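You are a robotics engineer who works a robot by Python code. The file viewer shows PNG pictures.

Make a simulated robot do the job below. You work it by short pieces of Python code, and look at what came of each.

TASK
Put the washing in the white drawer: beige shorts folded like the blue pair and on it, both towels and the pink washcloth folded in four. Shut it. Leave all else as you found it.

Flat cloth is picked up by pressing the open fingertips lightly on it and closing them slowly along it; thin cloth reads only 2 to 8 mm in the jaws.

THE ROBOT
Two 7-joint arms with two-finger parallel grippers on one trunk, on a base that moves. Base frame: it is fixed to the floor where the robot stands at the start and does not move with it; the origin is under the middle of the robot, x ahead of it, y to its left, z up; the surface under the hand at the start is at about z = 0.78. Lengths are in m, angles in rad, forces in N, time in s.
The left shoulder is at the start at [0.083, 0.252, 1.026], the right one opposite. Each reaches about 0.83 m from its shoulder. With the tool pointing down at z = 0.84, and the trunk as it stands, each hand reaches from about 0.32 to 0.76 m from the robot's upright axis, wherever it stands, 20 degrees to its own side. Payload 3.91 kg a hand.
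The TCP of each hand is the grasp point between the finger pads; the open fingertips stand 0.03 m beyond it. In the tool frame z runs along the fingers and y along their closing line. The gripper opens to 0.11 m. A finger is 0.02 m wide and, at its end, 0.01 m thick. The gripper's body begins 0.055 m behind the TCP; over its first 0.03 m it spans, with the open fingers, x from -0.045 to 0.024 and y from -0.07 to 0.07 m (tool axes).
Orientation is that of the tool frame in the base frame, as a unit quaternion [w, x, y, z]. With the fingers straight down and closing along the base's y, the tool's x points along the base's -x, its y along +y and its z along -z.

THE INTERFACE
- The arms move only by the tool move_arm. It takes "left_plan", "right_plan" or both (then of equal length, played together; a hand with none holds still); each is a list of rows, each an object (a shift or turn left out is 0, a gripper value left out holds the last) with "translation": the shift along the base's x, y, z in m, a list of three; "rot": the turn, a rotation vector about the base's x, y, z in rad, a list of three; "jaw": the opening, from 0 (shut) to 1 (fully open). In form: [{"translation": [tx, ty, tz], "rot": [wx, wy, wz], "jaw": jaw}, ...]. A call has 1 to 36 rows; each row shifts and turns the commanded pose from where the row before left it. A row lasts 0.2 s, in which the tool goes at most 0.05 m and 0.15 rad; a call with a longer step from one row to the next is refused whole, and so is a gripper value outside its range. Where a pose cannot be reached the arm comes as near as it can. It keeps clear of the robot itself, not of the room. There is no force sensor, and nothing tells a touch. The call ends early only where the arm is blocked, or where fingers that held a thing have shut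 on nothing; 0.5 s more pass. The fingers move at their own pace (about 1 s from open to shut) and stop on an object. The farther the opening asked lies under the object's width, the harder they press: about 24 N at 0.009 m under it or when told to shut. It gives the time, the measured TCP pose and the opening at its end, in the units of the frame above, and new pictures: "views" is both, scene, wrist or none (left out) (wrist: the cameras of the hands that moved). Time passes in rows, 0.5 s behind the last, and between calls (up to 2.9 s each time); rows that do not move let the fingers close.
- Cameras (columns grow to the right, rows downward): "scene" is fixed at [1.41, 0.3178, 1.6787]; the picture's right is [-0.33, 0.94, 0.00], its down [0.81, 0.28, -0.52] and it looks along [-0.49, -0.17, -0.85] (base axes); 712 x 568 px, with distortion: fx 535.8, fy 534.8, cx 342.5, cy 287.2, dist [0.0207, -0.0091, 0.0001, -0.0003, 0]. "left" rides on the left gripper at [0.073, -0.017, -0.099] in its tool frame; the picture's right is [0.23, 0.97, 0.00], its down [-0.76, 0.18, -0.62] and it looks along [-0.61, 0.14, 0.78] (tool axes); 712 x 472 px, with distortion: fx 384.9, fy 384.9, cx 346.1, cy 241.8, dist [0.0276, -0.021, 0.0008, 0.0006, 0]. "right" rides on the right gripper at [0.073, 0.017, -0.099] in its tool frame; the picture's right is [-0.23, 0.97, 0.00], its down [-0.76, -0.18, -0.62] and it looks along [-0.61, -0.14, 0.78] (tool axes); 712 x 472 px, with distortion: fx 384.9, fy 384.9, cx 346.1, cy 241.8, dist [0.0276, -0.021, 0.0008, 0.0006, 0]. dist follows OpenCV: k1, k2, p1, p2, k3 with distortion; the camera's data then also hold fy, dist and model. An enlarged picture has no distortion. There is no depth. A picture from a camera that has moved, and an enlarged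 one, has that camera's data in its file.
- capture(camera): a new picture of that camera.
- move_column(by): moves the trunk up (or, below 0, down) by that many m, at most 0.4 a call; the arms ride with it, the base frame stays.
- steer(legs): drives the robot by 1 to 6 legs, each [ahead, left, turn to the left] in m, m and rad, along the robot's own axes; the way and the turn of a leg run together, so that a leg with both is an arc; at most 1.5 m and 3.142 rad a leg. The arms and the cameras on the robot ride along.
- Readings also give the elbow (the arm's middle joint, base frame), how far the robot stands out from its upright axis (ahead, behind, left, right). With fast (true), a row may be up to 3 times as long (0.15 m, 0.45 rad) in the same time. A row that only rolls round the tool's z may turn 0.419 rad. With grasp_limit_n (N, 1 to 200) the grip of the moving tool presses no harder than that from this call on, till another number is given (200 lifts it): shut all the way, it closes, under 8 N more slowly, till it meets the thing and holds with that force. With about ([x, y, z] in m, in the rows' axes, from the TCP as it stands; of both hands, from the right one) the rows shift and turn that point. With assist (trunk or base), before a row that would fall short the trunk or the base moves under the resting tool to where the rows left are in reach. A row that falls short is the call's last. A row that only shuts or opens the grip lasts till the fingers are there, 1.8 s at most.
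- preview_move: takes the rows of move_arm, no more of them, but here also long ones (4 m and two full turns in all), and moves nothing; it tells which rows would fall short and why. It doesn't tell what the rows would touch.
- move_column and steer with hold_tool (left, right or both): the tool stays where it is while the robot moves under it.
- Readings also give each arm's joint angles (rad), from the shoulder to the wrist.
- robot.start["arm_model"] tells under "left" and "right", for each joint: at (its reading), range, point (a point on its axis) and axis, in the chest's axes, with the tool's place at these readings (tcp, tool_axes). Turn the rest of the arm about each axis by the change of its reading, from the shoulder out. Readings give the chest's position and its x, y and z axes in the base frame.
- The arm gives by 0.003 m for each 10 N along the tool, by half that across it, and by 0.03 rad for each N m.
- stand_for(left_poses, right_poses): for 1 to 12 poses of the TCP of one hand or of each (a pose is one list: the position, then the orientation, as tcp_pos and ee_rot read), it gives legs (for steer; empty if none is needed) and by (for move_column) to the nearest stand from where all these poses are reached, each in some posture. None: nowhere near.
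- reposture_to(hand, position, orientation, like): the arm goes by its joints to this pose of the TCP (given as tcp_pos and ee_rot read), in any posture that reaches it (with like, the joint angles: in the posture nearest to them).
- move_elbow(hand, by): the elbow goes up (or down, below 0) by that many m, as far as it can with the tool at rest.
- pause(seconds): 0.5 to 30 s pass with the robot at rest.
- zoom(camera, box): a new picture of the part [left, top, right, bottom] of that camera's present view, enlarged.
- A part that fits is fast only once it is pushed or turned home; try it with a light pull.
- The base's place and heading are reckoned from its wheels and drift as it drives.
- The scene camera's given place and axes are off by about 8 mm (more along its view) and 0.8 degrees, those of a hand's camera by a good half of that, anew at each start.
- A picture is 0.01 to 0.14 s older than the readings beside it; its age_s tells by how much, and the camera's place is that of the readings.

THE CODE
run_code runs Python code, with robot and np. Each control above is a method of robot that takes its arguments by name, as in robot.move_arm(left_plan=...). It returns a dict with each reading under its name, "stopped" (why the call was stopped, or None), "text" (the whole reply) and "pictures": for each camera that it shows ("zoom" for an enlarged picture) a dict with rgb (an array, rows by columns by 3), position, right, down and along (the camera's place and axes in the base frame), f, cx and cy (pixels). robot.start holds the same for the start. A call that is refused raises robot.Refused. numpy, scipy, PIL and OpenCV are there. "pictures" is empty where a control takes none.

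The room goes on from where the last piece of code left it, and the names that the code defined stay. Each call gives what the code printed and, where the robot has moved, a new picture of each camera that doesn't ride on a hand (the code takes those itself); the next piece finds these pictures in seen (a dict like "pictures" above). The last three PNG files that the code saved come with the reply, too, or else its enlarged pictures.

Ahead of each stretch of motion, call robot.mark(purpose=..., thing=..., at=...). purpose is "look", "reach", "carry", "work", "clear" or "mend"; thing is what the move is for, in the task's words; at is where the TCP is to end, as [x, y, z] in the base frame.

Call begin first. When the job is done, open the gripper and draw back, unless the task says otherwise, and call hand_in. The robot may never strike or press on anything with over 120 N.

Request:
begin()

```text
The code runs in /workdir/runs/start0.
time_s: 0.0
left_tcp_pos: [0.4404, 0.3586, 0.9924]
left_ee_rot: [0.002, 0.003, 1.0, -0.003]
left_width: 0.11
left_joint angles: [2.693, 1.201, -1.703, 1.97, -1.253, 1.815, -2.349]
left_elbow: [0.2128, 0.5509, 1.097]
right_tcp_pos: [0.4968, 0.0261, 0.9673]
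right_ee_rot: [0.003, -0.002, 1.0, -0.001]
right_width: 0.11
right_joint angles: [2.407, 0.127, -1.48, 1.471, -1.353, 1.712, -1.778]
right_elbow: [0.4071, -0.2652, 1.1069]
trunk travel left (down, up): [-0.287, 0.228]
robot x, y, heading: [-0.0028, 0.0017, -0.003]
stands out: [0.54, 0.32, 0.62, 0.33]
chest position: [0.0663, 0.0001, 1.0374]
chest axes: [[0.8259, 0.0, -0.5638], [0.0, 1.0, 0.0], [0.5638, 0.0, 0.8259]]
at 0 s; pictures: scene
```

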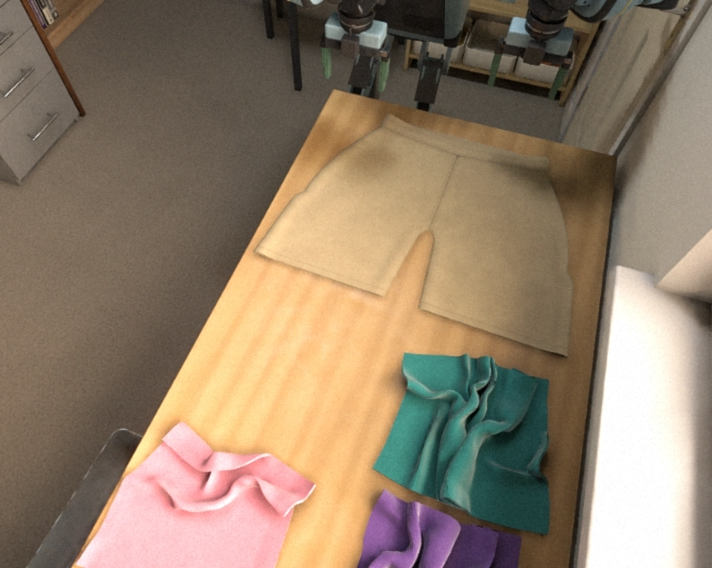

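```python
import json
print({k:(v if k!='pictures' else None) for k,v in robot.start.items()})
from PIL import Image
for c in ['left','right']:
    r=robot.capture(camera=c)
    p=r['pictures'][c]
    print({k:v for k,v in p.items() if k!='rgb'})
    Image.fromarray(p['rgb']).save(f'{c}.png')
print({k:v for k,v in robot.start['pictures']['scene'].items() if k!='rgb'})
print([m for m in dir(robot) if not m.startswith('_')])
```

```text
{'stopped': None, 'text': 'time_s: 0.0\nleft_tcp_pos: [0.4404, 0.3586, 0.9924]\nleft_ee_rot: [0.002, 0.003, 1.0, -0.003]\nleft_width: 0.11\nleft_joint angles: [2.693, 1.201, -1.703, 1.97, -1.253, 1.815, -2.349]\nleft_elbow: [0.2128, 0.5509, 1.097]\nright_tcp_pos: [0.4968, 0.0261, 0.9673]\nright_ee_rot: [0.003, -0.002, 1.0, -0.001]\nright_width: 0.11\nright_joint angles: [2.407, 0.127, -1.48, 1.471, -1.353, 1.712, -1.778]\nright_elbow: [0.4071, -0.2652, 1.1069]\ntrunk travel left (down, up): [-0.287, 0.228]\nrobot x, y, heading: [-0.0028, 0.0017, -0.003]\nstands out: [0.54, 0.32, 0.62, 0.33]\nchest position: [0.0663, 0.0001, 1.0374]\nchest axes: [[0.8259, 0.0, -0.5638], [0.0, 1.0, 0.0], [0.5638, 0.0, 0.8259]]', 'time_s': 0.0, 'left_tcp_pos': [0.4404, 0.3586, 0.9924], 'left_ee_rot': [0.002, 0.003, 1.0, -0.003], 'left_width': 0.11, 'left_joint angles': [2.693, 1.201, -1.703, 1.97, -1.253, 1.815, -2.349], 'left_elbow': [0.2128, 0.5509, 1.097], 'right_tcp_pos': [0.4968, 0.0261, 0.9673], 'right_ee_rot': [0.003, -0.002, 1.0, -0.001], 'right_width': 0.11, 'right_joint angles': [2.407, 0.127, -1.48, 1.471, -1.353, 1.712, -1.778], 'right_elbow': [0.4071, -0.2652, 1.1069], 'trunk travel left (down, up)': [-0.287, 0.228], 'robot x, y, heading': [-0.0028, 0.0017, -0.003], 'stands out': [0.54, 0.32, 0.62, 0.33], 'chest position': [0.0663, 0.0001, 1.0374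], 'chest axes': [[0.8259, 0.0, -0.5638], [0.0, 1.0, 0.0], [0.5638, 0.0, 0.8259]], 'pictures': None, 'arm_model': {'left': {'at': [2.69357, 1.19991, -1.70414, 1.97117, -1.25227, 1.81602, -2.34834], 'range': [[-1.15192, 2.96706], [-0.40143, 2.56563], [-2.56563, 2.56563], [0.03491, 2.51327], [-2.86234, 2.86234], [-2.00713, 2.00713], [-3.00197, 3.00197]], 'point': [[0.02, 0.182, 0.0], [0.02, 0.252, 0.0], [0.0357, 0.3451, 0.0326], [0.0878, 0.5514, 0.132], [0.1393, 0.5047, 0.2077], [0.2266, 0.3597, 0.3302], [0.2578, 0.3594, 0.2848]], 'axis': [[0.0, -1.0, 0.0], [-0.9013, 0.0, 0.4332], [-0.157, -0.932, -0.3266], [0.8396, 0.0482, -0.5411], [-0.4177, 0.6941, -0.5863], [0.5927, 0.6973, 0.4031], [-0.5666, 0.0053, 0.8239]], 'slides': [False, False, False, False, False, False, False], 'tcp': [0.3343, 0.3587, 0.1736], 'tool_axes': [[-0.8239, 0.006, -0.5667], [0.008, 1.0, -0.001], [0.5666, -0.0053, -0.8239]]}, 'right': {'at': [2.40768, 0.12793, -1.47969, 1.47166, -1.35193, 1.71287, -1.77779], 'range': [[-1.15192, 2.96706], [-0.40143, 2.56563], [-2.56563, 2.56563], [0.03491, 2.51327], [-2.86234, 2.86234], [-2.00713, 2.00713], [-3.00197, 3.00197]], 'point': [[0.02, -0.182, 0.0], [0.02, -0.252, 0.0], [0.0863, -0.2647, 0.0735], [0.2416, -0.2648, 0.2498], [0.2696, -0.1762, 0.2936], [0.287, 0.0265, 0.3411], [0.3182, 0.0264, 0.2959]], 'axis': [[0.0, -1.0, 0.0], [0.7425, 0.0, -0.6698], [0.6643, -0.1275, 0.7365], [-0.7472, -0.0902, 0.6584], [0.0832, 0.9702, 0.2274], [-0.8059, 0.1998, -0.5574], [0.5685, -0.0018, -0.8227]], 'slides': [False, False, False, False, False, False, False], 'tcp': [0.395, 0.0262, 0.1848], 'tool_axes': [[-0.8227, -0.0059, -0.5685], [-0.0038, 1.0, -0.0049], [0.5685, -0.0018, -0.8227]]}}}
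{'position': array([0.3662, 0.3426, 1.0904]), 'right': array([-0.2209,  0.9753, -0.0067]), 'down': array([0.7602, 0.1765, 0.6252]), 'along': array([ 0.611 ,  0.1331, -0.7803]), 'f': 384.9, 'cx': 346.1, 'cy': 241.8, 'fy': 384.9, 'dist': array([ 0.0276, -0.021 ,  0.0008,  0.0006,  0.    ]), 'model': 'radial', 'age_s': 0.033}
{'position': array([0.4225, 0.0424, 1.0656]), 'right': array([ 0.222 ,  0.9751, -0.001 ]), 'down': array([ 0.7585, -0.1721,  0.6285]), 'along': array([ 0.6127, -0.1403, -0.7778]), 'f': 384.9, 'cx': 346.1, 'cy': 241.8, 'fy': 384.9, 'dist': array([ 0.0276, -0.021 ,  0.0008,  0.0006,  0.    ]), 'model': 'radial', 'age_s': 0.032}
{'position': array([1.41  , 0.3178, 1.6787]), 'right': array([-0.3319,  0.9433,  0.    ]), 'down': array([ 0.8052,  0.2833, -0.521 ]), 'along': array([-0.4914, -0.1729, -0.8536]), 'f': 535.8, 'cx': 342.5, 'cy': 287.2, 'fy': 534.8, 'dist': array([ 0.0207, -0.0091,  0.0001, -0.0003,  0.    ]), 'model': 'radial', 'age_s': 0.077}
['Refused', 'start']
at 0 s; pictures: left.png, right.png
```

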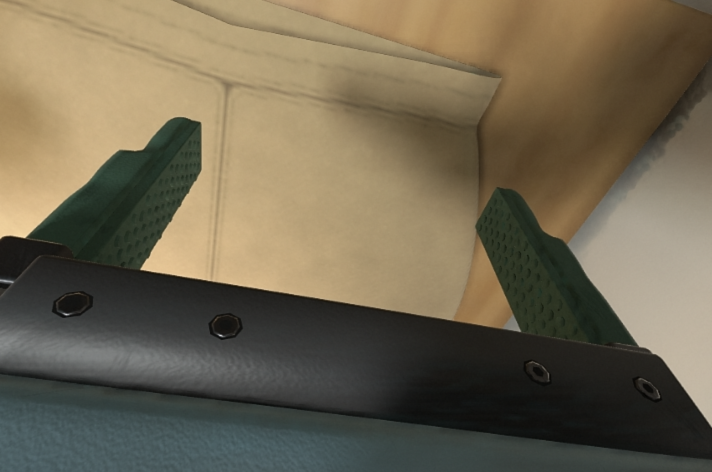

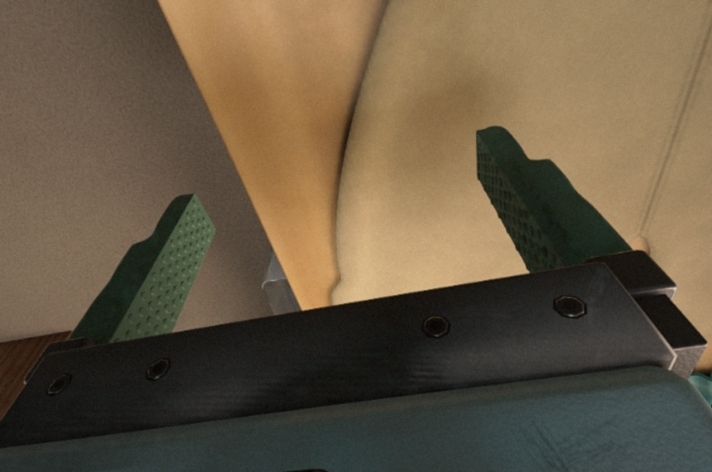

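```python
import cv2
def KD(p):
    K=np.array([[p['f'],0,p['cx']],[0,p.get('fy',p['f']),p['cy']],[0,0,1.]])
    D=np.array(p.get('dist',np.zeros(5)),float) if p.get('dist') is not None else np.zeros(5)
    R=np.array([p['right'],p['down'],p['along']],float)
    return K,D,R,np.array(p['position'],float)
def ray(p,u,v):
    K,D,R,o=KD(p)
    n=cv2.undistortPoints(np.array([[[u,v]]],float),K,D)[0,0]
    d=R.T@np.array([n[0],n[1],1.]);return o,d/np.linalg.norm(d)
def onz(p,u,v,z=0.78):
    o,d=ray(p,u,v);return o+d*(z-o[2])/d[2]
def proj(p,P):
    K,D,R,o=KD(p)
    P=np.asarray(P,float).reshape(-1,3)
    c=(P-o)@R.T
    x=c[:,0]/c[:,2];y=c[:,1]/c[:,2]
    r2=np.minimum(x*x+y*y,1.6)
    k=1+D[0]*r2+D[1]*r2*r2
    xd=x*k+2*D[2]*x*y+D[3]*(r2+2*x*x);yd=y*k+D[2]*(r2+2*y*y)+2*D[3]*x*y
    uv=np.stack([K[0,0]*xd+K[0,2],K[1,1]*yd+K[1,2]],1)
    uv[c[:,2]<=0]=-1e4
    return uv
def ortho(p,x0,x1,y0,y1,z=0.78,s=1000,grid=0.1,name=None):
    # picture up = +x, picture left = +y
    H=int((x1-x0)*s);W=int((y1-y0)*s)
    X,Y=np.meshgrid(x1-np.arange(H)/s,y1-np.arange(W)/s,indexing='ij')
    uv=proj(p,np.stack([X.ravel(),Y.ravel(),np.full(X.size,z)],1)).astype(np.float32)
    im=cv2.remap(np.ascontiguousarray(p['rgb']),uv[:,0].reshape(H,W),uv[:,1].reshape(H,W),cv2.INTER_CUBIC)
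    if grid:
        ov=im.copy()
        for x in np.arange(np.ceil(x0/grid)*grid,x1,grid):
            r=int(round((x1-x)*s));cv2.line(ov,(0,r),(W,r),(0,0,255),1)
        for y in np.arange(np.ceil(y0/grid)*grid,y1,grid):
            c=int(round((y1-y)*s));cv2.line(ov,(c,0),(c,H),(0,0,255),1)
        im=cv2.addWeighted(ov,0.35,im,0.65,0)
        for x in np.arange(np.ceil(x0/grid)*grid,x1,grid):
            r=int(round((x1-x)*s));cv2.putText(im,f'{x:.2f}',(2,r-2),0,0.45,(0,255,255),1)
        for y in np.arange(np.ceil(y0/grid)*grid,y1,grid):
            c=int(round((y1-y)*s));cv2.putText(im,f'{y:.2f}',(c+2,12),0,0.45,(0,255,255),1)
    if name: Image.fromarray(im).save(name)
    return im
S0=robot.capture(camera='scene')['pictures']['scene']
ortho(S0,0.2,1.7,-0.3,0.9,s=700,name='o.png')
z=robot.zoom(camera='scene',box=[0,0,240,200])['pictures']['zoom'];Image.fromarray(z['rgb']).save('z1.png')
z=robot.zoom(camera='scene',box=[472,0,712,300])['pictures']['zoom'];Image.fromarray(z['rgb']).save('z2.png')
for uv in [(333,90),(616,156),(580,560),(85,545)]: print(uv,onz(S0,*uv))
for uv in [(20,183),(83,115),(50,50),(298,88),(565,105),(410,68)]: print(uv,onz(S0,*uv,0))
```

```text
(333, 90) [ 0.34876396 -0.08098552  0.78      ]
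(616, 156) [0.35043219 0.6110184  0.78      ]
(580, 560) [1.22519257 0.62806392 0.78      ]
(85, 545) [ 1.45226814 -0.0791435   0.78      ]
(20, 183) [ 4.08988970e-01 -1.44702107e+00  2.22044605e-16]
(83, 115) [-0.0304821  -1.43596456  0.        ]
(50, 50) [-0.38065813 -1.85518609  0.        ]
(298, 88) [-0.53052656 -0.58814164  0.        ]
(565, 105) [-8.25824616e-01  6.17733550e-01  2.22044605e-16]
(410, 68) [-0.84845649 -0.12795449  0.        ]
at 0 s; pictures: o.png, z1.png, z2.png
```

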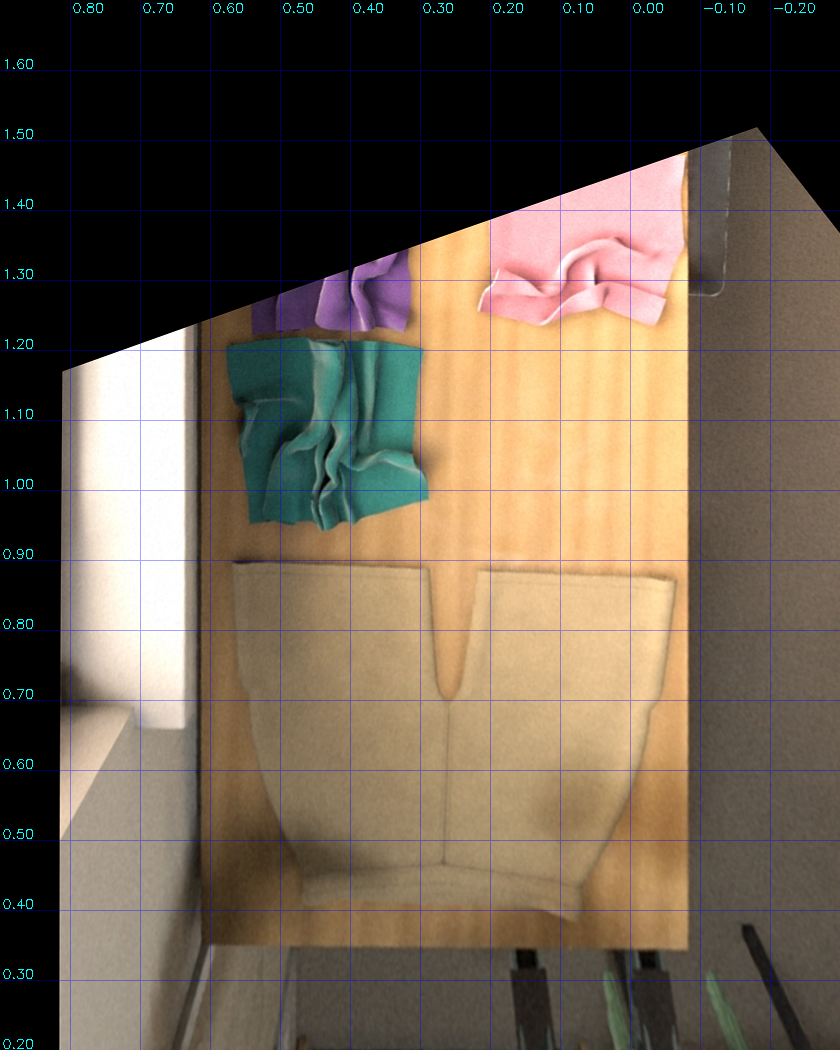

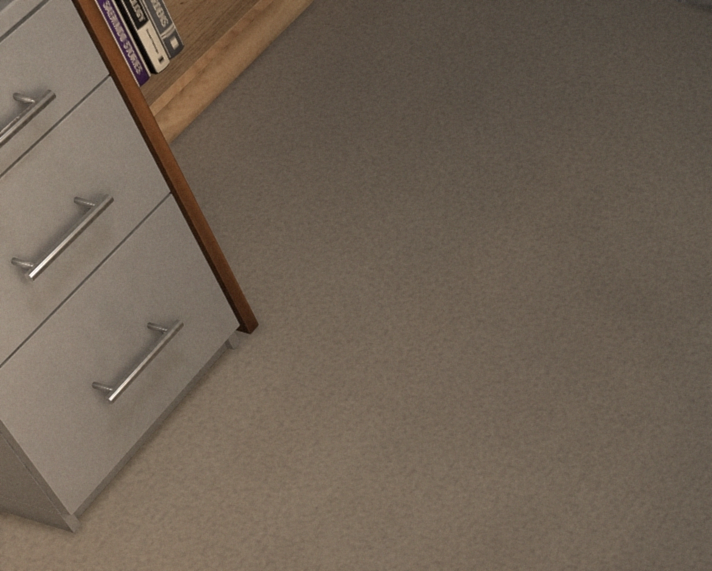

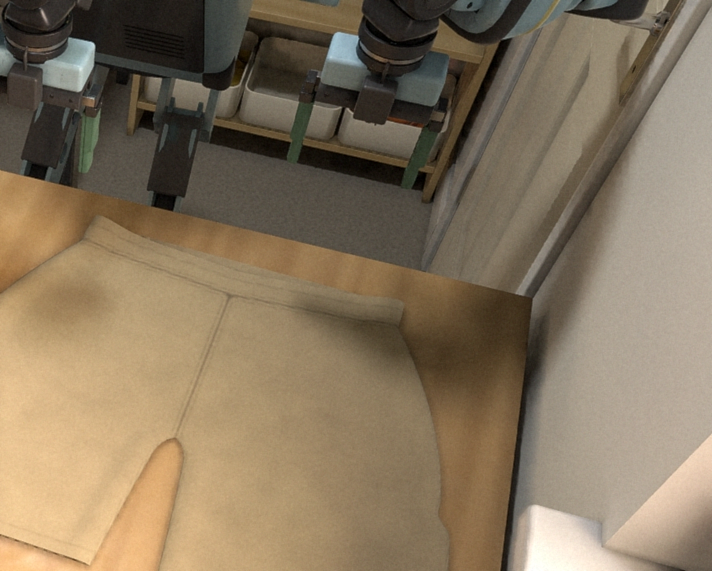

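```python
def zoom(cam,box,name):
    z=robot.zoom(camera=cam,box=box)['pictures']['zoom'];Image.fromarray(z['rgb']).save(name);return z
zoom('scene',[0,368,250,568],'z1.png')
zoom('scene',[330,330,630,568],'z2.png')
zoom('scene',[240,0,480,190],'z3.png')
```

```text
at 0 s; pictures: z1.png, z2.png, z3.png
```

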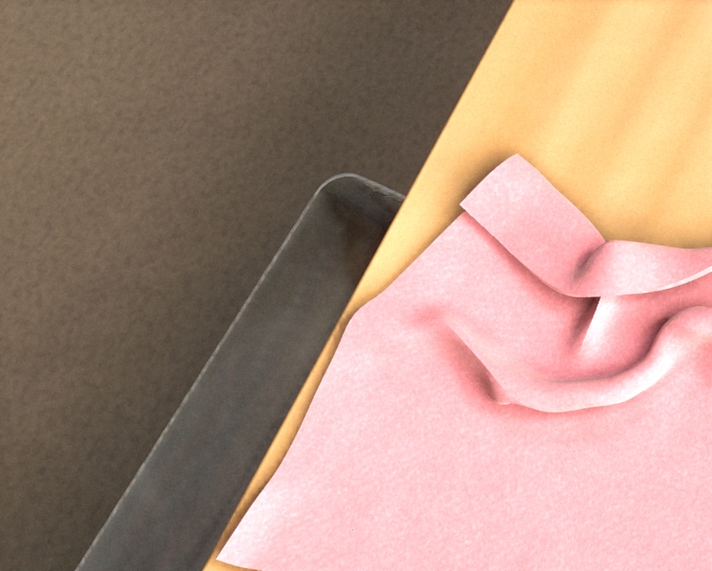

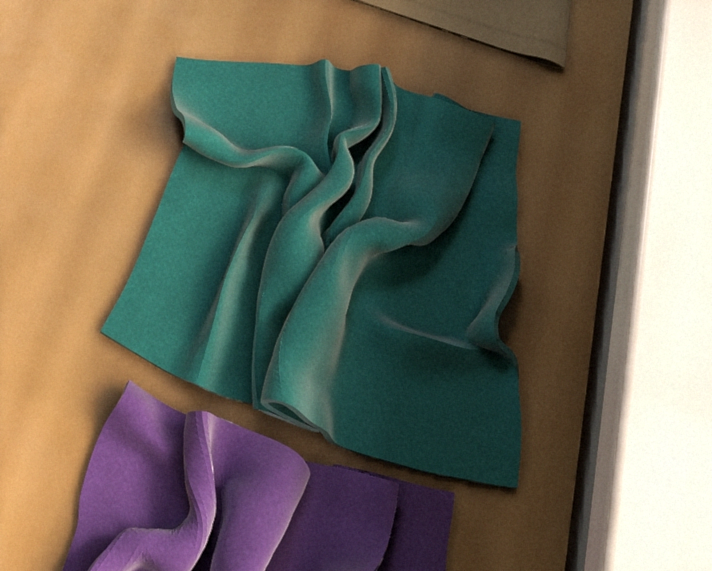

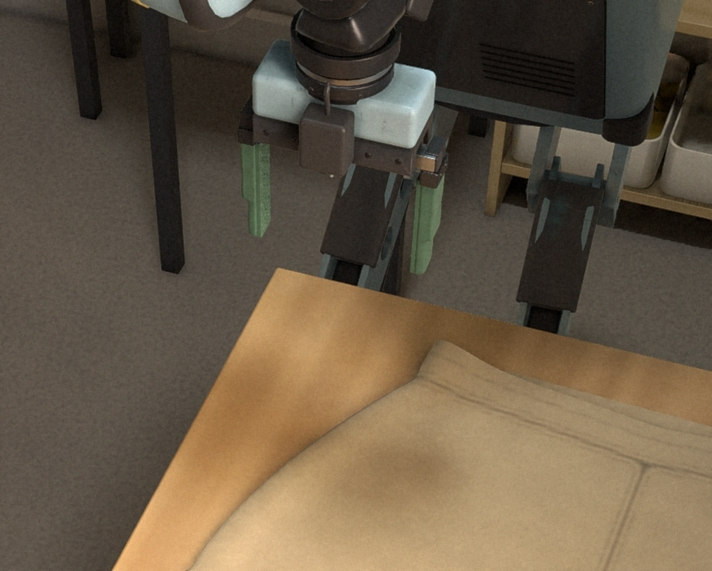

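```python
from scipy.spatial.transform import Rotation as Ro, Slerp
def q2R(q): return Ro.from_quat([q[1],q[2],q[3],q[0]])
def R2q(R):
    q=R.as_quat();return [float(q[3]),float(q[0]),float(q[1]),float(q[2])]
DOWN=Ro.from_matrix(np.diag([-1.,1,-1]))
def ori(yaw=0,pitch=0,roll=0):
    # yaw about z; pitch>0: fingers point forward (away from the camera side); roll about the forward axis
    return Ro.from_euler('z',yaw)*Ro.from_euler('y',-pitch)*Ro.from_euler('x',roll)*DOWN
ST=dict(robot.start)
def upd(r):
    for k,v in r.items():
        if k not in('pictures','text'): ST[k]=v
    return r
def pose(h): return np.array(ST[h+'_tcp_pos'],float),q2R(ST[h+'_ee_rot'])
def show(r=None):
    if r is not None and r.get('stopped'): print('STOPPED',r['stopped'])
    for h in('left','right'):
        p,R=pose(h);M=R.as_matrix()
        print(h,p.round(4),'z',M[:,2].round(2),'y',M[:,1].round(2),'w',ST[h+'_width'],'elbow',ST[h+'_elbow'],'q',ST[h+'_joint angles'])
    print('t',ST['time_s'],'base',ST['robot x, y, heading'],'out',ST['stands out'],'chest',ST['chest position'],ST['trunk travel left (down, up)'])
def nrows(a,b,v=0.045,w=0.14):
    return max(1,int(np.ceil(max(np.linalg.norm(np.array(b[0])-a[0])/v,(b[1]*a[1].inv()).magnitude()/w)-1e-6)))
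def interp(a,b,n):
    rv=(b[1]*a[1].inv()).as_rotvec()
    return [(np.array(a[0])+(np.array(b[0])-a[0])*(i/n),Ro.from_rotvec(rv*i/n)*a[1]) for i in range(1,n+1)]
def torows(start,poses,jaws=None):
    rows=[];p,R=start
    for i,(p2,R2) in enumerate(poses):
        row={'translation':[float(x) for x in (np.array(p2)-p)],'rot':[float(x) for x in (R2*R.inv()).as_rotvec()]}
        if jaws is not None and jaws[i] is not None: row['jaw']=float(jaws[i])
        rows.append(row);p,R=np.array(p2),R2
    return rows
def build(wps,v=0.045,w=0.14,start=None):
    # wps: list of dict(left=(p,R,jaw), right=(p,R,jaw), v=, n=); None keeps
    hands=[h for h in('left','right') if any(h in x for x in wps)]
    cur={h:(start[h] if start and h in start else pose(h)) for h in hands};st=dict(cur)
    P={h:[] for h in hands};J={h:[] for h in hands}
    for x in wps:
        tg={}
        for h in hands:
            t=x.get(h,(None,None,None));t=tuple(t)+(None,)*(3-len(t))
            tg[h]=(cur[h][0] if t[0] is None else np.array(t[0],float),cur[h][1] if t[1] is None else t[1],t[2])
        n=max([nrows(cur[h],tg[h],x.get('v',v),x.get('w',w)) for h in hands]+[x.get('n',1)])
        for h in hands:
            P[h]+=interp(cur[h],tg[h],n);J[h]+=[tg[h][2]]+[None]*(n-1);cur[h]=tg[h][:2]
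    return {h+'_plan':torows(st[h],P[h],J[h]) for h in hands},cur
def prev(wps,**k):
    pl,_=build(wps,**k);r=robot.preview_move(**pl);print(len(list(pl.values())[0]),'rows:',r['text']);return r
CMD={}
def go(wps,views=None,v=0.045,w=0.14,start=None,quiet=False,**kw):
    pl,end=build(wps,v,w,start)
    n=len(list(pl.values())[0]);
    for i in range(0,n,36):
        a={k:x[i:i+36] for k,x in pl.items()}
        if views and i+36>=n: a['views']=views
        r=upd(robot.move_arm(**a,**kw))
        if r['stopped']: break
    CMD.update(end)
    if not quiet or r['stopped']: show(r)
    return r
def cap(c,name=None,flip=None):
    p=robot.capture(camera=c)['pictures'][c]
    if name:
        im=p['rgb']
        if flip: im=im[::-1,::-1]
        Image.fromarray(np.ascontiguousarray(im)).save(name)
    return p
wp=[dict(right=([0.50,-0.15,1.25],ori(-0.25,0.65)))]
prev(wp)
prev(wp+[dict(right=([0.35,-0.40,1.25],ori(-1.25,0.65)))])
```

```text
8 rows: every row is in reach
16 rows: right hand would fall short: row 10, 11, 12, 13, 14, 15, 16 (row 10: joint 1, 6 at its end (1 is at the shoulder); short by 0.037 m and 0.122 rad; another posture of the arm reaches the last pose; with assist the robot looks for a place from which the rows are in reach)
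at 0 s; pictures: scene
```

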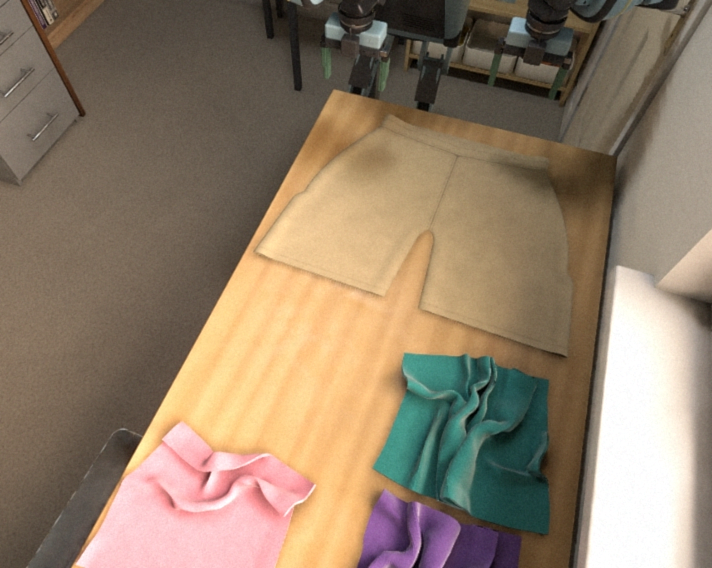

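```python
robot.mark(purpose='look',thing='white drawer and blue pair',at=[0.52,-0.15,1.25])
go([dict(right=([0.52,-0.15,1.25],ori(-0.25,0.7)))])
L1=cap('right','a.png',True)
```

```text
left [0.4403 0.3587 0.9923] z [ 0.   -0.01 -1.  ] y [ 0.01  1.   -0.01] w 0.11 elbow [0.213, 0.5511, 1.0959] q [2.695, 1.199, -1.703, 1.97, -1.251, 1.819, -2.347]
right [ 0.5197 -0.1501  1.2503] z [ 0.62 -0.16 -0.77] y [0.24 0.97 0.  ] w 0.11 elbow [0.312, -0.3709, 1.2382] q [2.901, 0.452, -1.381, 1.52, -1.618, 1.92, -1.897]
t 2.1 base [-0.0028, 0.0017, -0.003] out [0.56, 0.32, 0.62, 0.44] chest [0.0666, 0.0002, 1.0365] [-0.287, 0.228]
at 2 s; pictures: scene, a.png
```

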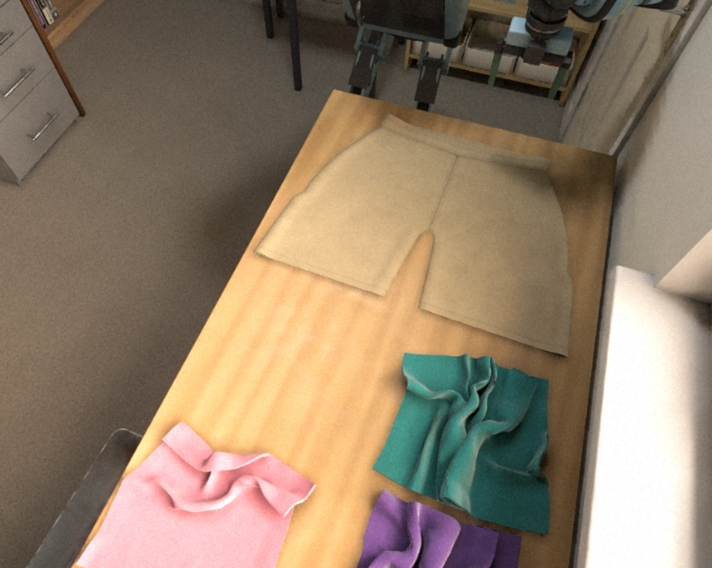

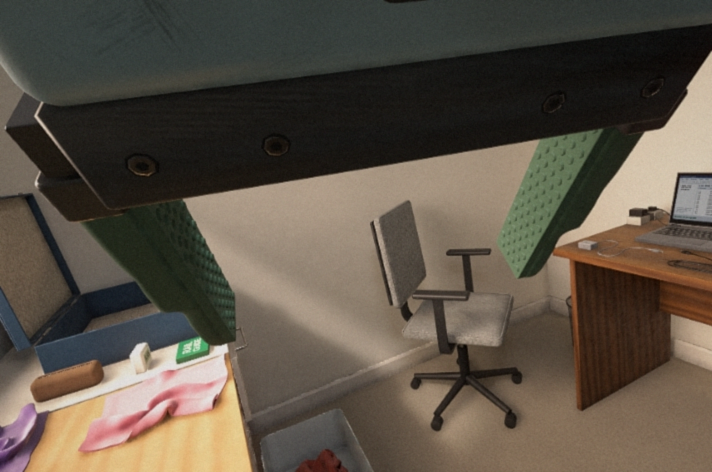

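```python
def zf(cam,box,name):
    # box given in the flipped picture
    W,H=712,472
    b=[W-box[2],H-box[3],W-box[0],H-box[1]]
    z=robot.zoom(camera=cam,box=b)['pictures']['zoom'];Image.fromarray(np.ascontiguousarray(z['rgb'][::-1,::-1])).save(name);return z
zf('right',[0,272,300,472],'z1.png')
zf('right',[180,312,420,472],'z2.png')
def fl(u,v): return (711-u,471-v)
for uv in [(228,352),(250,465),(40,412)]: print(uv,onz(L1,*fl(*uv)))
for uv in [(255,430),(545,308),(580,410),(437,428),(510,425),(415,385)]: print(uv,onz(L1,*fl(*uv),0))
ortho(L1,0.9,2.3,-0.5,0.9,s=600,name='o.png');
```

```text
(228, 352) [ 1.4973966  -0.08925348  0.78      ]
(250, 465) [ 1.03571599 -0.08804019  0.78      ]
(40, 412) [1.50307005 0.34326273 0.78      ]
(255, 430) [ 2.23696542 -0.11465599  0.        ]
(545, 308) [ 2.27359545e+00 -2.13430007e+00 -2.22044605e-16]
(580, 410) [ 1.47681171 -1.44095874  0.        ]
(437, 428) [ 1.74089935 -0.85737884  0.        ]
(510, 425) [ 1.57704469 -1.12978309  0.        ]
(415, 385) [ 2.06840273 -0.94194198  0.        ]
at 2 s; pictures: z1.png, z2.png, o.png
```

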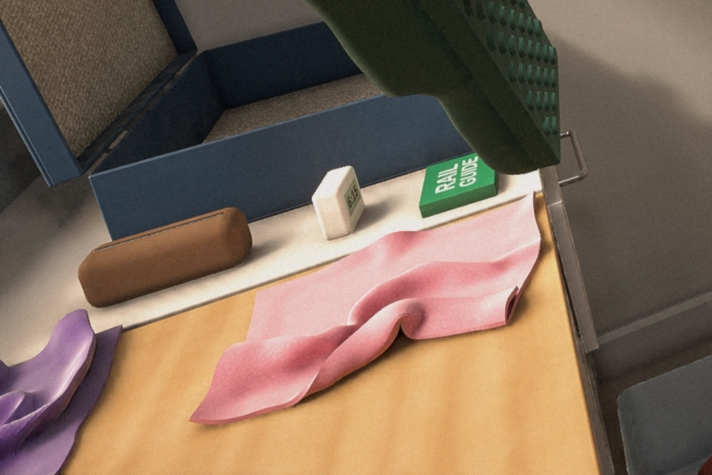

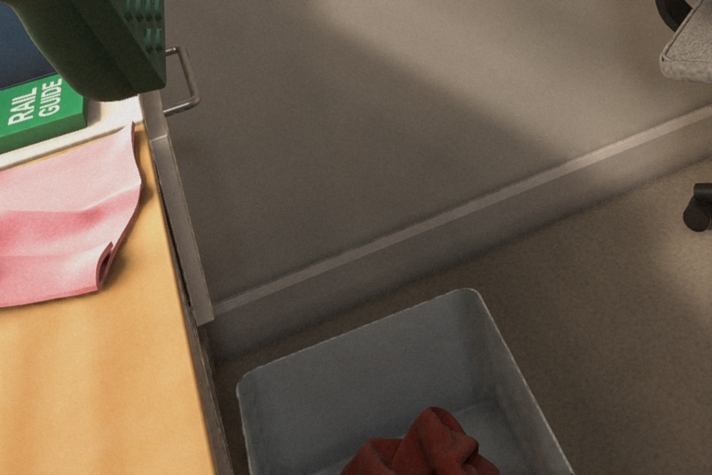

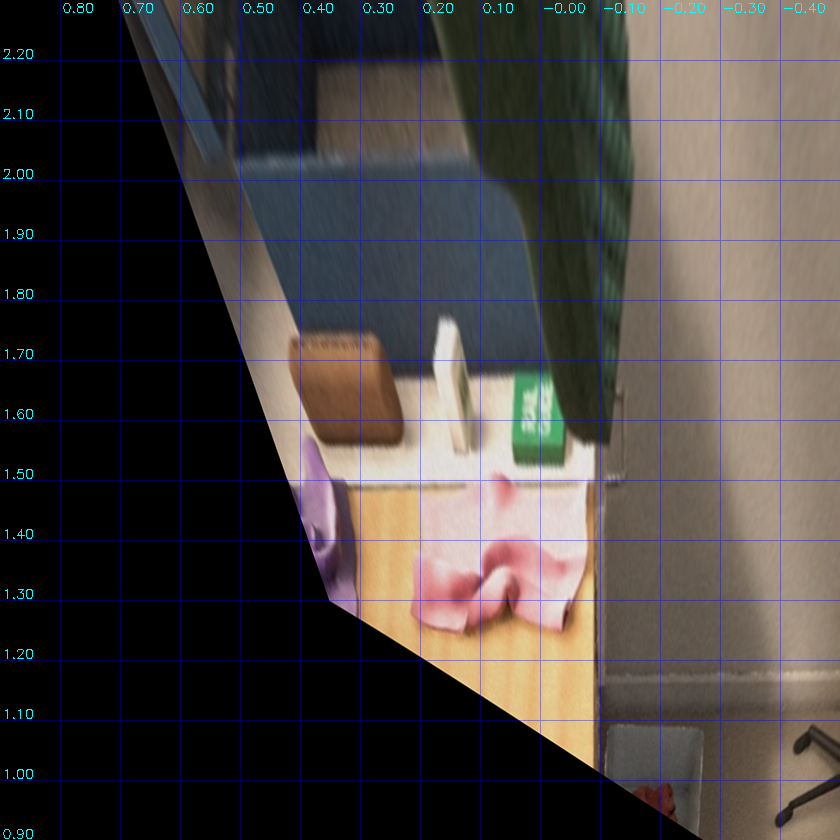

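```python
ortho(L1,0.6,2.5,-2.0,0.3,z=0.0,s=400,grid=0.2,name='o.png');
def tri(obs):
    A=np.zeros((3,3));b=np.zeros(3)
    rs=[ray(p,u,v) for p,u,v in obs]
    for o,d in rs:
        M=np.eye(3)-np.outer(d,d);A+=M;b+=M@o
    X=np.linalg.solve(A,b)
    return X,[round(float(np.linalg.norm((np.eye(3)-np.outer(d,d))@(X-o))),4) for o,d in rs]
for z in [0.15,0.2,0.25,0.3,0.35,0.4]:
    print(z,onz(S0,110,437,z).round(3),onz(S0,27,567,z).round(3),'|',onz(L1,*fl(342,410),z).round(3),onz(L1,*fl(374,471),z).round(3),onz(L1,*fl(260,440),z).round(3))
zf('right',[340,180,620,440],'z1.png')
# handle
for uv in [(243,329),(246,346),(236,350),(252,420),(229,350)]:
    o,d=ray(L1,*fl(*uv));print(uv,[(o+d*(x-o[0])/d[0]).round(3) for x in (1.5,1.7,1.9)])
```

```text
0.15 [ 1.221 -0.449  0.15 ] [ 1.572 -0.466  0.15 ] | [ 1.915 -0.485  0.15 ] [ 1.536 -0.465  0.15 ] [ 1.946 -0.123  0.15 ]
0.2 [ 1.227 -0.424  0.2  ] [ 1.567 -0.44   0.2  ] | [ 1.848 -0.468  0.2  ] [ 1.486 -0.449  0.2  ] [ 1.878 -0.122  0.2  ]
0.25 [ 1.233 -0.399  0.25 ] [ 1.562 -0.415  0.25 ] | [ 1.781 -0.451  0.25 ] [ 1.436 -0.433  0.25 ] [ 1.809 -0.122  0.25 ]
0.3 [ 1.239 -0.374  0.3  ] [ 1.556 -0.389  0.3  ] | [ 1.715 -0.434  0.3  ] [ 1.386 -0.417  0.3  ] [ 1.741 -0.121  0.3  ]
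0.35 [ 1.245 -0.349  0.35 ] [ 1.551 -0.363  0.35 ] | [ 1.648 -0.417  0.35 ] [ 1.336 -0.401  0.35 ] [ 1.673 -0.12   0.35 ]
0.4 [ 1.252 -0.324  0.4  ] [ 1.546 -0.338  0.4  ] | [ 1.581 -0.401  0.4  ] [ 1.286 -0.385  0.4  ] [ 1.605 -0.119  0.4  ]
(243, 329) [array([ 1.5  , -0.141,  0.831]), array([ 1.7  , -0.148,  0.749]), array([ 1.9  , -0.154,  0.668])]
(246, 346) [array([ 1.5  , -0.139,  0.779]), array([ 1.7  , -0.145,  0.688]), array([ 1.9  , -0.151,  0.596])]
(236, 350) [array([ 1.5  , -0.111,  0.777]), array([ 1.7  , -0.112,  0.685]), array([ 1.9  , -0.113,  0.593])]
(252, 420) [array([ 1.5  , -0.109,  0.55 ]), array([ 1.7  , -0.11 ,  0.417]), array([ 1.9  , -0.111,  0.283])]
(229, 350) [array([ 1.5  , -0.093,  0.784]), array([ 1.7  , -0.091,  0.693]), array([ 1.9  , -0.088,  0.602])]
at 2 s; pictures: o.png, z1.png
```

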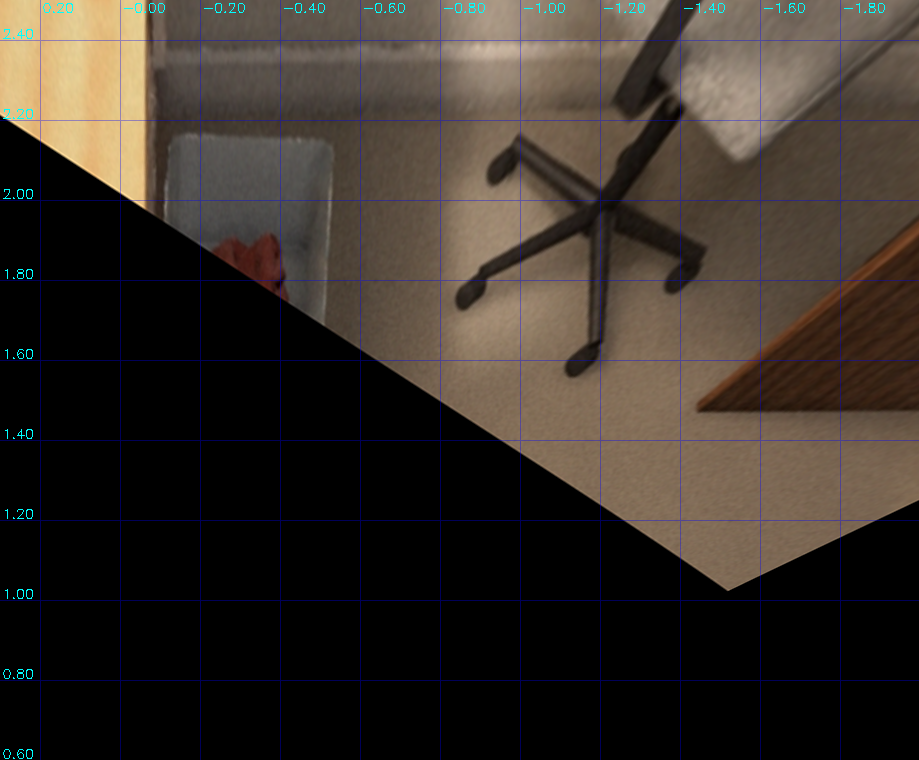

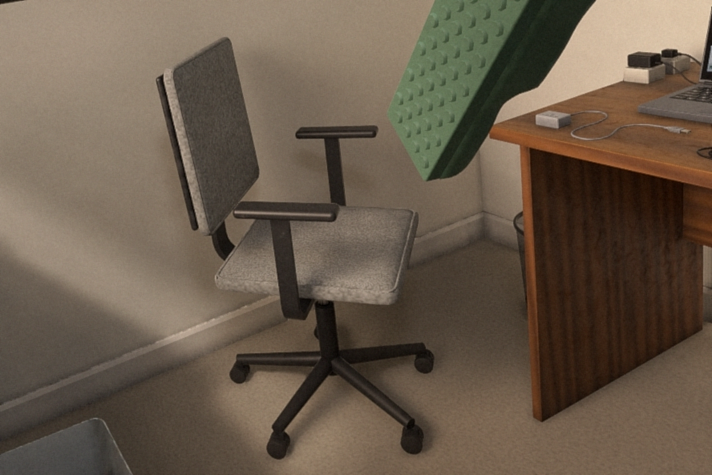

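```python
def base(): return np.array(ST['robot x, y, heading'],float)
def leg(a,b):
    th=b[2]-a[2];c,s=np.cos(a[2]),np.sin(a[2])
    d=np.array([[c,s],[-s,c]])@(np.array(b[:2])-a[:2])
    if abs(th)>1e-6:
        V=np.array([[np.sin(th),-(1-np.cos(th))],[1-np.cos(th),np.sin(th)]])/th
        d=np.linalg.solve(V,d)
    return [float(d[0]),float(d[1]),float(th)]
def arcpts(a,l,n=8):
    out=[]
    for t in np.linspace(0,1,n+1):
        th=l[2]*t;d=np.array(l[:2])*t
        if abs(th)>1e-6: d=np.array([[np.sin(th),-(1-np.cos(th))],[1-np.cos(th),np.sin(th)]])/th@d
        c,s=np.cos(a[2]),np.sin(a[2]);out.append([*(np.array(a[:2])+np.array([[c,-s],[s,c]])@d),a[2]+th])
    return np.array(out)
def drive(pts,dry=False,**kw):
    a=base();L=[]
    for b in pts:
        L.append(leg(a,np.array(b,float)))
        if dry: print(arcpts(a,L[-1],6).round(2).tolist())
        a=np.array(b,float)
    if dry: return L
    r=upd(robot.steer(legs=L,**kw));show(r);return r
drive([[0.03,-0.55,0],[0.80,-0.75,0.6]],dry=True)
robot.mark(purpose='reach',thing='white drawer',at=[1.31,-0.58,1.25])
r=drive([[0.03,-0.55,0],[0.80,-0.75,0.6]])
L2=cap('right','a.png',True);L2l=cap('left','b.png',True)
```

```text
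[[-0.0, 0.0, -0.0], [0.0, -0.09, -0.0], [0.01, -0.18, -0.0], [0.01, -0.27, -0.0], [0.02, -0.37, -0.0], [0.02, -0.46, -0.0], [0.03, -0.55, 0.0]]
[[0.03, -0.55, 0.0], [0.15, -0.61, 0.1], [0.27, -0.67, 0.2], [0.4, -0.71, 0.3], [0.53, -0.74, 0.4], [0.67, -0.75, 0.5], [0.8, -0.75, 0.6]]
left [ 0.9548 -0.1941  0.9922] z [ 0.01 -0.   -1.  ] y [-0.57  0.82 -0.01] w 0.11 elbow [0.6581, -0.166, 1.0961] q [2.695, 1.199, -1.703, 1.97, -1.251, 1.819, -2.347]
right [ 1.3111 -0.5661  1.2495] z [ 0.61  0.23 -0.76] y [-0.35  0.94  0.  ] w 0.11 elbow [1.266, -0.8659, 1.238] q [2.901, 0.452, -1.382, 1.525, -1.621, 1.92, -1.892]
t 11.6 base [0.8005, -0.7391, 0.609] out [0.56, 0.32, 0.62, 0.44] chest [0.8534, -0.7022, 1.0367] [-0.286, 0.229]
at 12 s; pictures: scene, a.png, b.png
```

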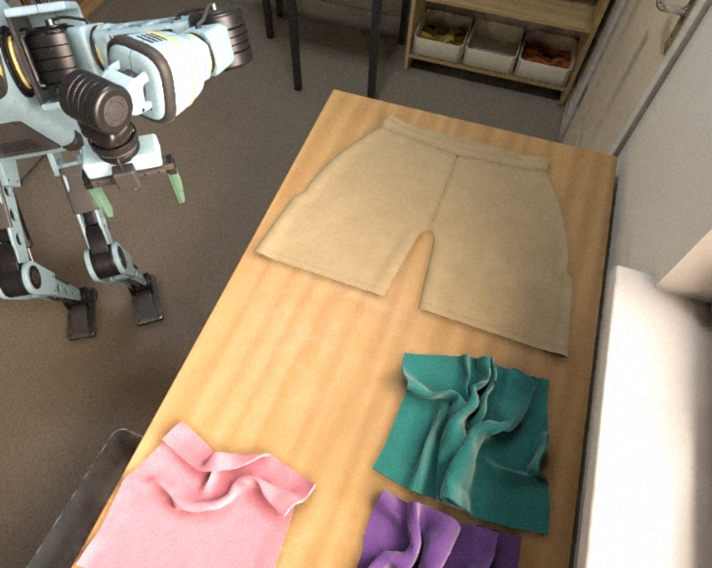

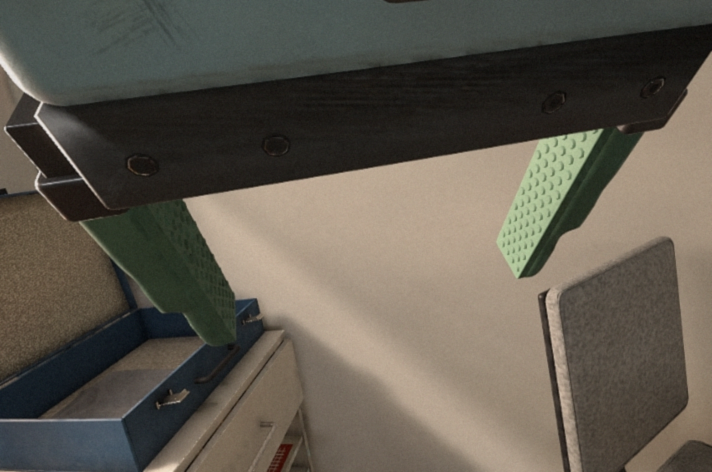

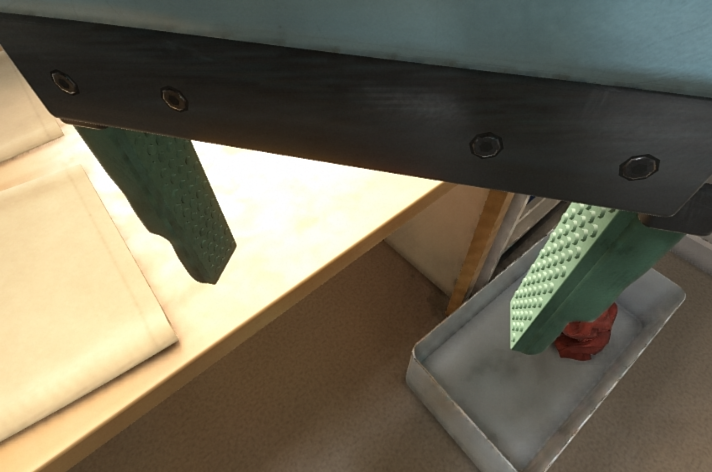

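```python
S1=seen['scene']
def tob(P):
    b=base();c,s=np.cos(b[2]),np.sin(b[2]);P=np.array(P,float)
    return np.array([*(np.array([[c,s],[-s,c]])@(P[:2]-b[:2])),P[2]])
def fromb(P,b=None):
    b=base() if b is None else b;c,s=np.cos(b[2]),np.sin(b[2]);P=np.array(P,float)
    return np.array([*(np.array([[c,-s],[s,c]])@P[:2]+b[:2]),P[2]])
for uv in [(67,338),(95,336),(96,290),(137,324),(162,320),(152,275)]: print(uv,tob(onz(S1,*uv,0.01)).round(3))
Z2=zf('right',[170,320,350,472],'z1.png')
zoom('scene',[0,130,240,350],'z2.png')
print(tri([(S1,122,429),(L2l,*fl(413,347))]))
for uv in [(413,347),(686,293),(540,471)]: print(onz(L2l,*fl(*uv),0.2))
print(onz(L2l,*fl(447,312),0))
ortho(L2l,0.9,2.1,-0.7,0.3,z=0.2,s=600,name='o.png');
```

```text
(67, 338) [ 0.068 -0.175  0.01 ]
(95, 336) [ 0.085 -0.083  0.01 ]
(96, 290) [-0.104 -0.073  0.01 ]
(137, 324) [0.077 0.059 0.01 ]
(162, 320) [0.084 0.144 0.01 ]
(152, 275) [-0.116  0.127  0.01 ]
(array([ 1.1799141 , -0.18381101,  0.5359188 ]), [0.085, 0.085])
[ 1.23083677 -0.06871033  0.2       ]
[ 1.86700826 -0.44738846  0.2       ]
[ 1.23304575 -0.40812943  0.2       ]
[ 1.46400916 -0.02233272  0.        ]
at 12 s; pictures: z1.png, z2.png, o.png
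```

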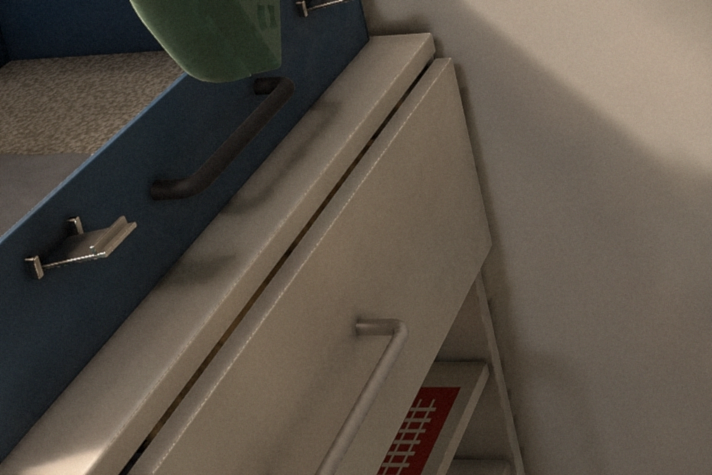

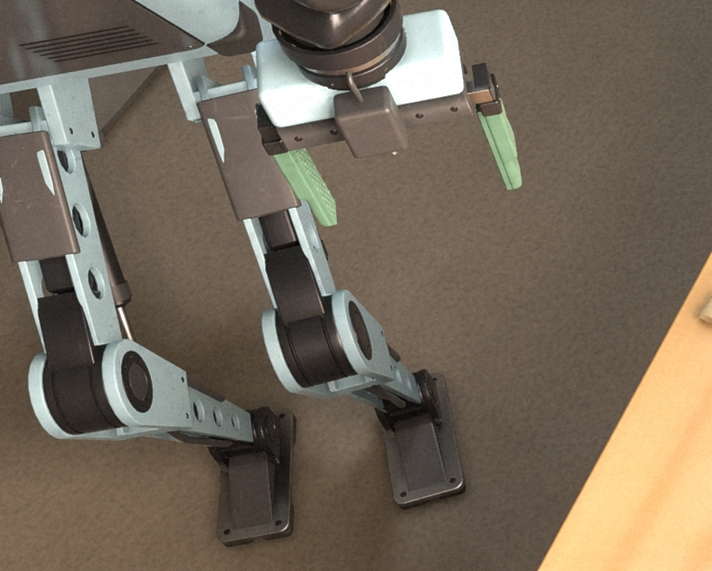

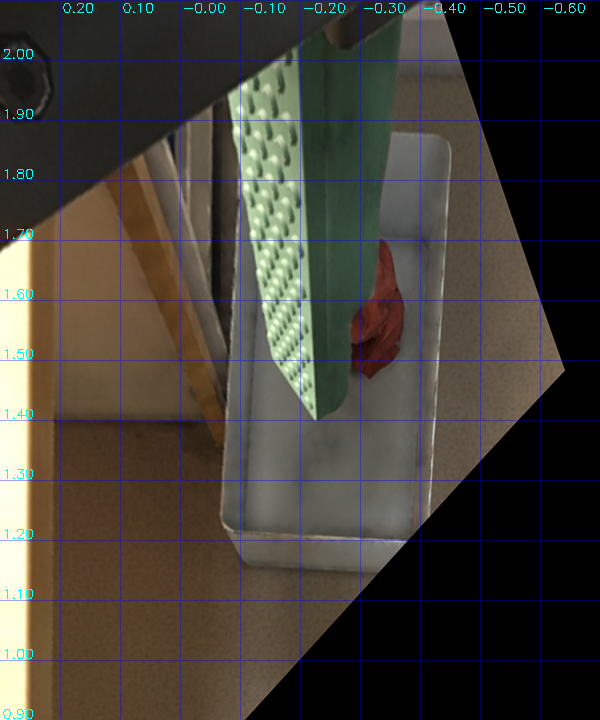

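```python
def fz(z,u,v):
    H,W=z['rgb'].shape[:2];return (z,W-1-u,H-1-v)
def f1(u,v): return (180+u*240/712,312+v*240/712)
print('handle far',tri([(L1,*fl(*f1(180,50))),fz(Z2,401,326)]))
print('front far top',[ (lambda o,d:(o+d*(-0.11-o[1])/d[1]).round(3))(*ray(*fz(Z2,*uv))) for uv in [(451,59),(491,247),(358,326),(135,470)]])
print('chair back top near',tri([(L1,*fl(374,221)),(L2,*fl(549,290))]))
print('chair back top far',tri([(L1,*fl(409,201)),(L2,*fl(671,238))]))
print('chair back bottom far',tri([(L1,*fl(426,277)),(L2,*fl(688,405))]))
for z in (0.6,0.65,0.7): print('arm',onz(L1,*fl(414,294),z),onz(L1,*fl(467,295),z))
print('seat',onz(L1,*fl(404,333),0.45),onz(L1,*fl(503,340),0.45))
def onplane(obs,ax,val):
    o,d=ray(*obs);return o+d*(val-o[ax])/d[ax]
print(onplane((L1,*fl(*f1(197,101))),2,0.655))
```

```text
handle far (array([ 1.9304414 , -0.14327809,  0.66503125]), [0.007, 0.007])
front far top [array([ 2.164, -0.11 ,  0.77 ]), array([ 2.167, -0.11 ,  0.568]), array([ 1.923, -0.11 ,  0.678]), array([ 1.687, -0.11 ,  0.779])]
chair back top near (array([ 1.91067451, -0.76804811,  0.96773006]), [0.0069, 0.0069])
chair back top far (array([ 2.13776545, -1.08061345,  0.97841853]), [0.0064, 0.0064])
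chair back bottom far (array([ 2.14971138, -1.13171073,  0.54234431]), [0.0072, 0.0072])
arm [ 1.86297042 -0.89654702  0.6       ] [ 1.68966532 -1.05682192  0.6       ]
arm [ 1.75573818 -0.83825565  0.65      ] [ 1.59520051 -0.98672306  0.65      ]
arm [ 1.64850594 -0.77996429  0.7       ] [ 1.5007357 -0.9166242  0.7      ]
seat [ 1.83347808 -0.80470704  0.45      ] [ 1.52330883 -1.08400804  0.45      ]
[ 1.7700098  -0.14818628  0.655     ]
at 12 s; pictures: none, as the robot has not moved
```

```python
def spin(R,a): return R*Ro.from_euler('z',a)
def asif(B,P,R):
    # a pose meant for base B, moved to the present base
    b=base();th=b[2]-B[2];Rz=Ro.from_euler('z',th)
    P=np.array(P,float);return Rz.apply(P-[B[0],B[1],0])+[b[0],b[1],0],Rz*R
def prevB(B,wps,**k):
    out=[]
    for x in wps:
        y={}
        for h,t in x.items():
            y[h]=asif(B,t[0],t[1]) if h in('left','right') else t
        out.append(y)
    pl,_=build(out,v=0.2,w=0.6,**k);r=robot.preview_move(**pl);print(len(list(pl.values())[0]),'rows:',r['text'])
Hd=np.array([1.83,-0.145,0.667])
B=[1.33,-0.68,0.9]
for yaw in (1.25,1.05):
  for s in (1,-1):
    R=spin(ori(yaw,1.2),s*np.pi/2);a=R.as_matrix()[:,2]
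    print(yaw,s,R.as_matrix().round(2)[:,0])
    prevB(B,[dict(right=(Hd-0.14*a,R)),dict(right=(Hd,R)),dict(right=(Hd+[0,-0.36,0],R))])
```

```text
1.25 1 [-0.95  0.32 -0.  ]
6 rows: right hand would fall short: row 3, 4, 5, 6 (row 3: joint 5 at its end (1 is at the shoulder); short by 0.109 m and 0.279 rad; another posture of the arm reaches the last pose; with assist the robot looks for a place from which the rows are in reach)
1.25 -1 [ 0.95 -0.32 -0.  ]
7 rows: right hand would fall short: row 3, 4, 5, 6, 7 (row 3: joint 3, 5 at its end (1 is at the shoulder); short by 0.006 m and 0.017 rad; another posture of the arm reaches the last pose; with assist the robot looks for a place from which the rows are in reach)
1.05 1 [-0.87  0.5  -0.  ]
6 rows: right hand would fall short: row 3, 4, 5, 6 (row 3: joint 3, 5 at its end (1 is at the shoulder); short by 0.09 m and 0.244 rad; another posture of the arm reaches the last pose; with assist the robot looks for a place from which the rows are in reach)
1.05 -1 [ 0.87 -0.5  -0.  ]
7 rows: right hand would fall short: row 4, 5, 6, 7 (row 4: joint 3, 5 at its end (1 is at the shoulder); short by 0.064 m and 0.227 rad; another posture of the arm reaches the last pose; with assist the robot looks for a place from which the rows are in reach)
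at 12 s; pictures: scene
```

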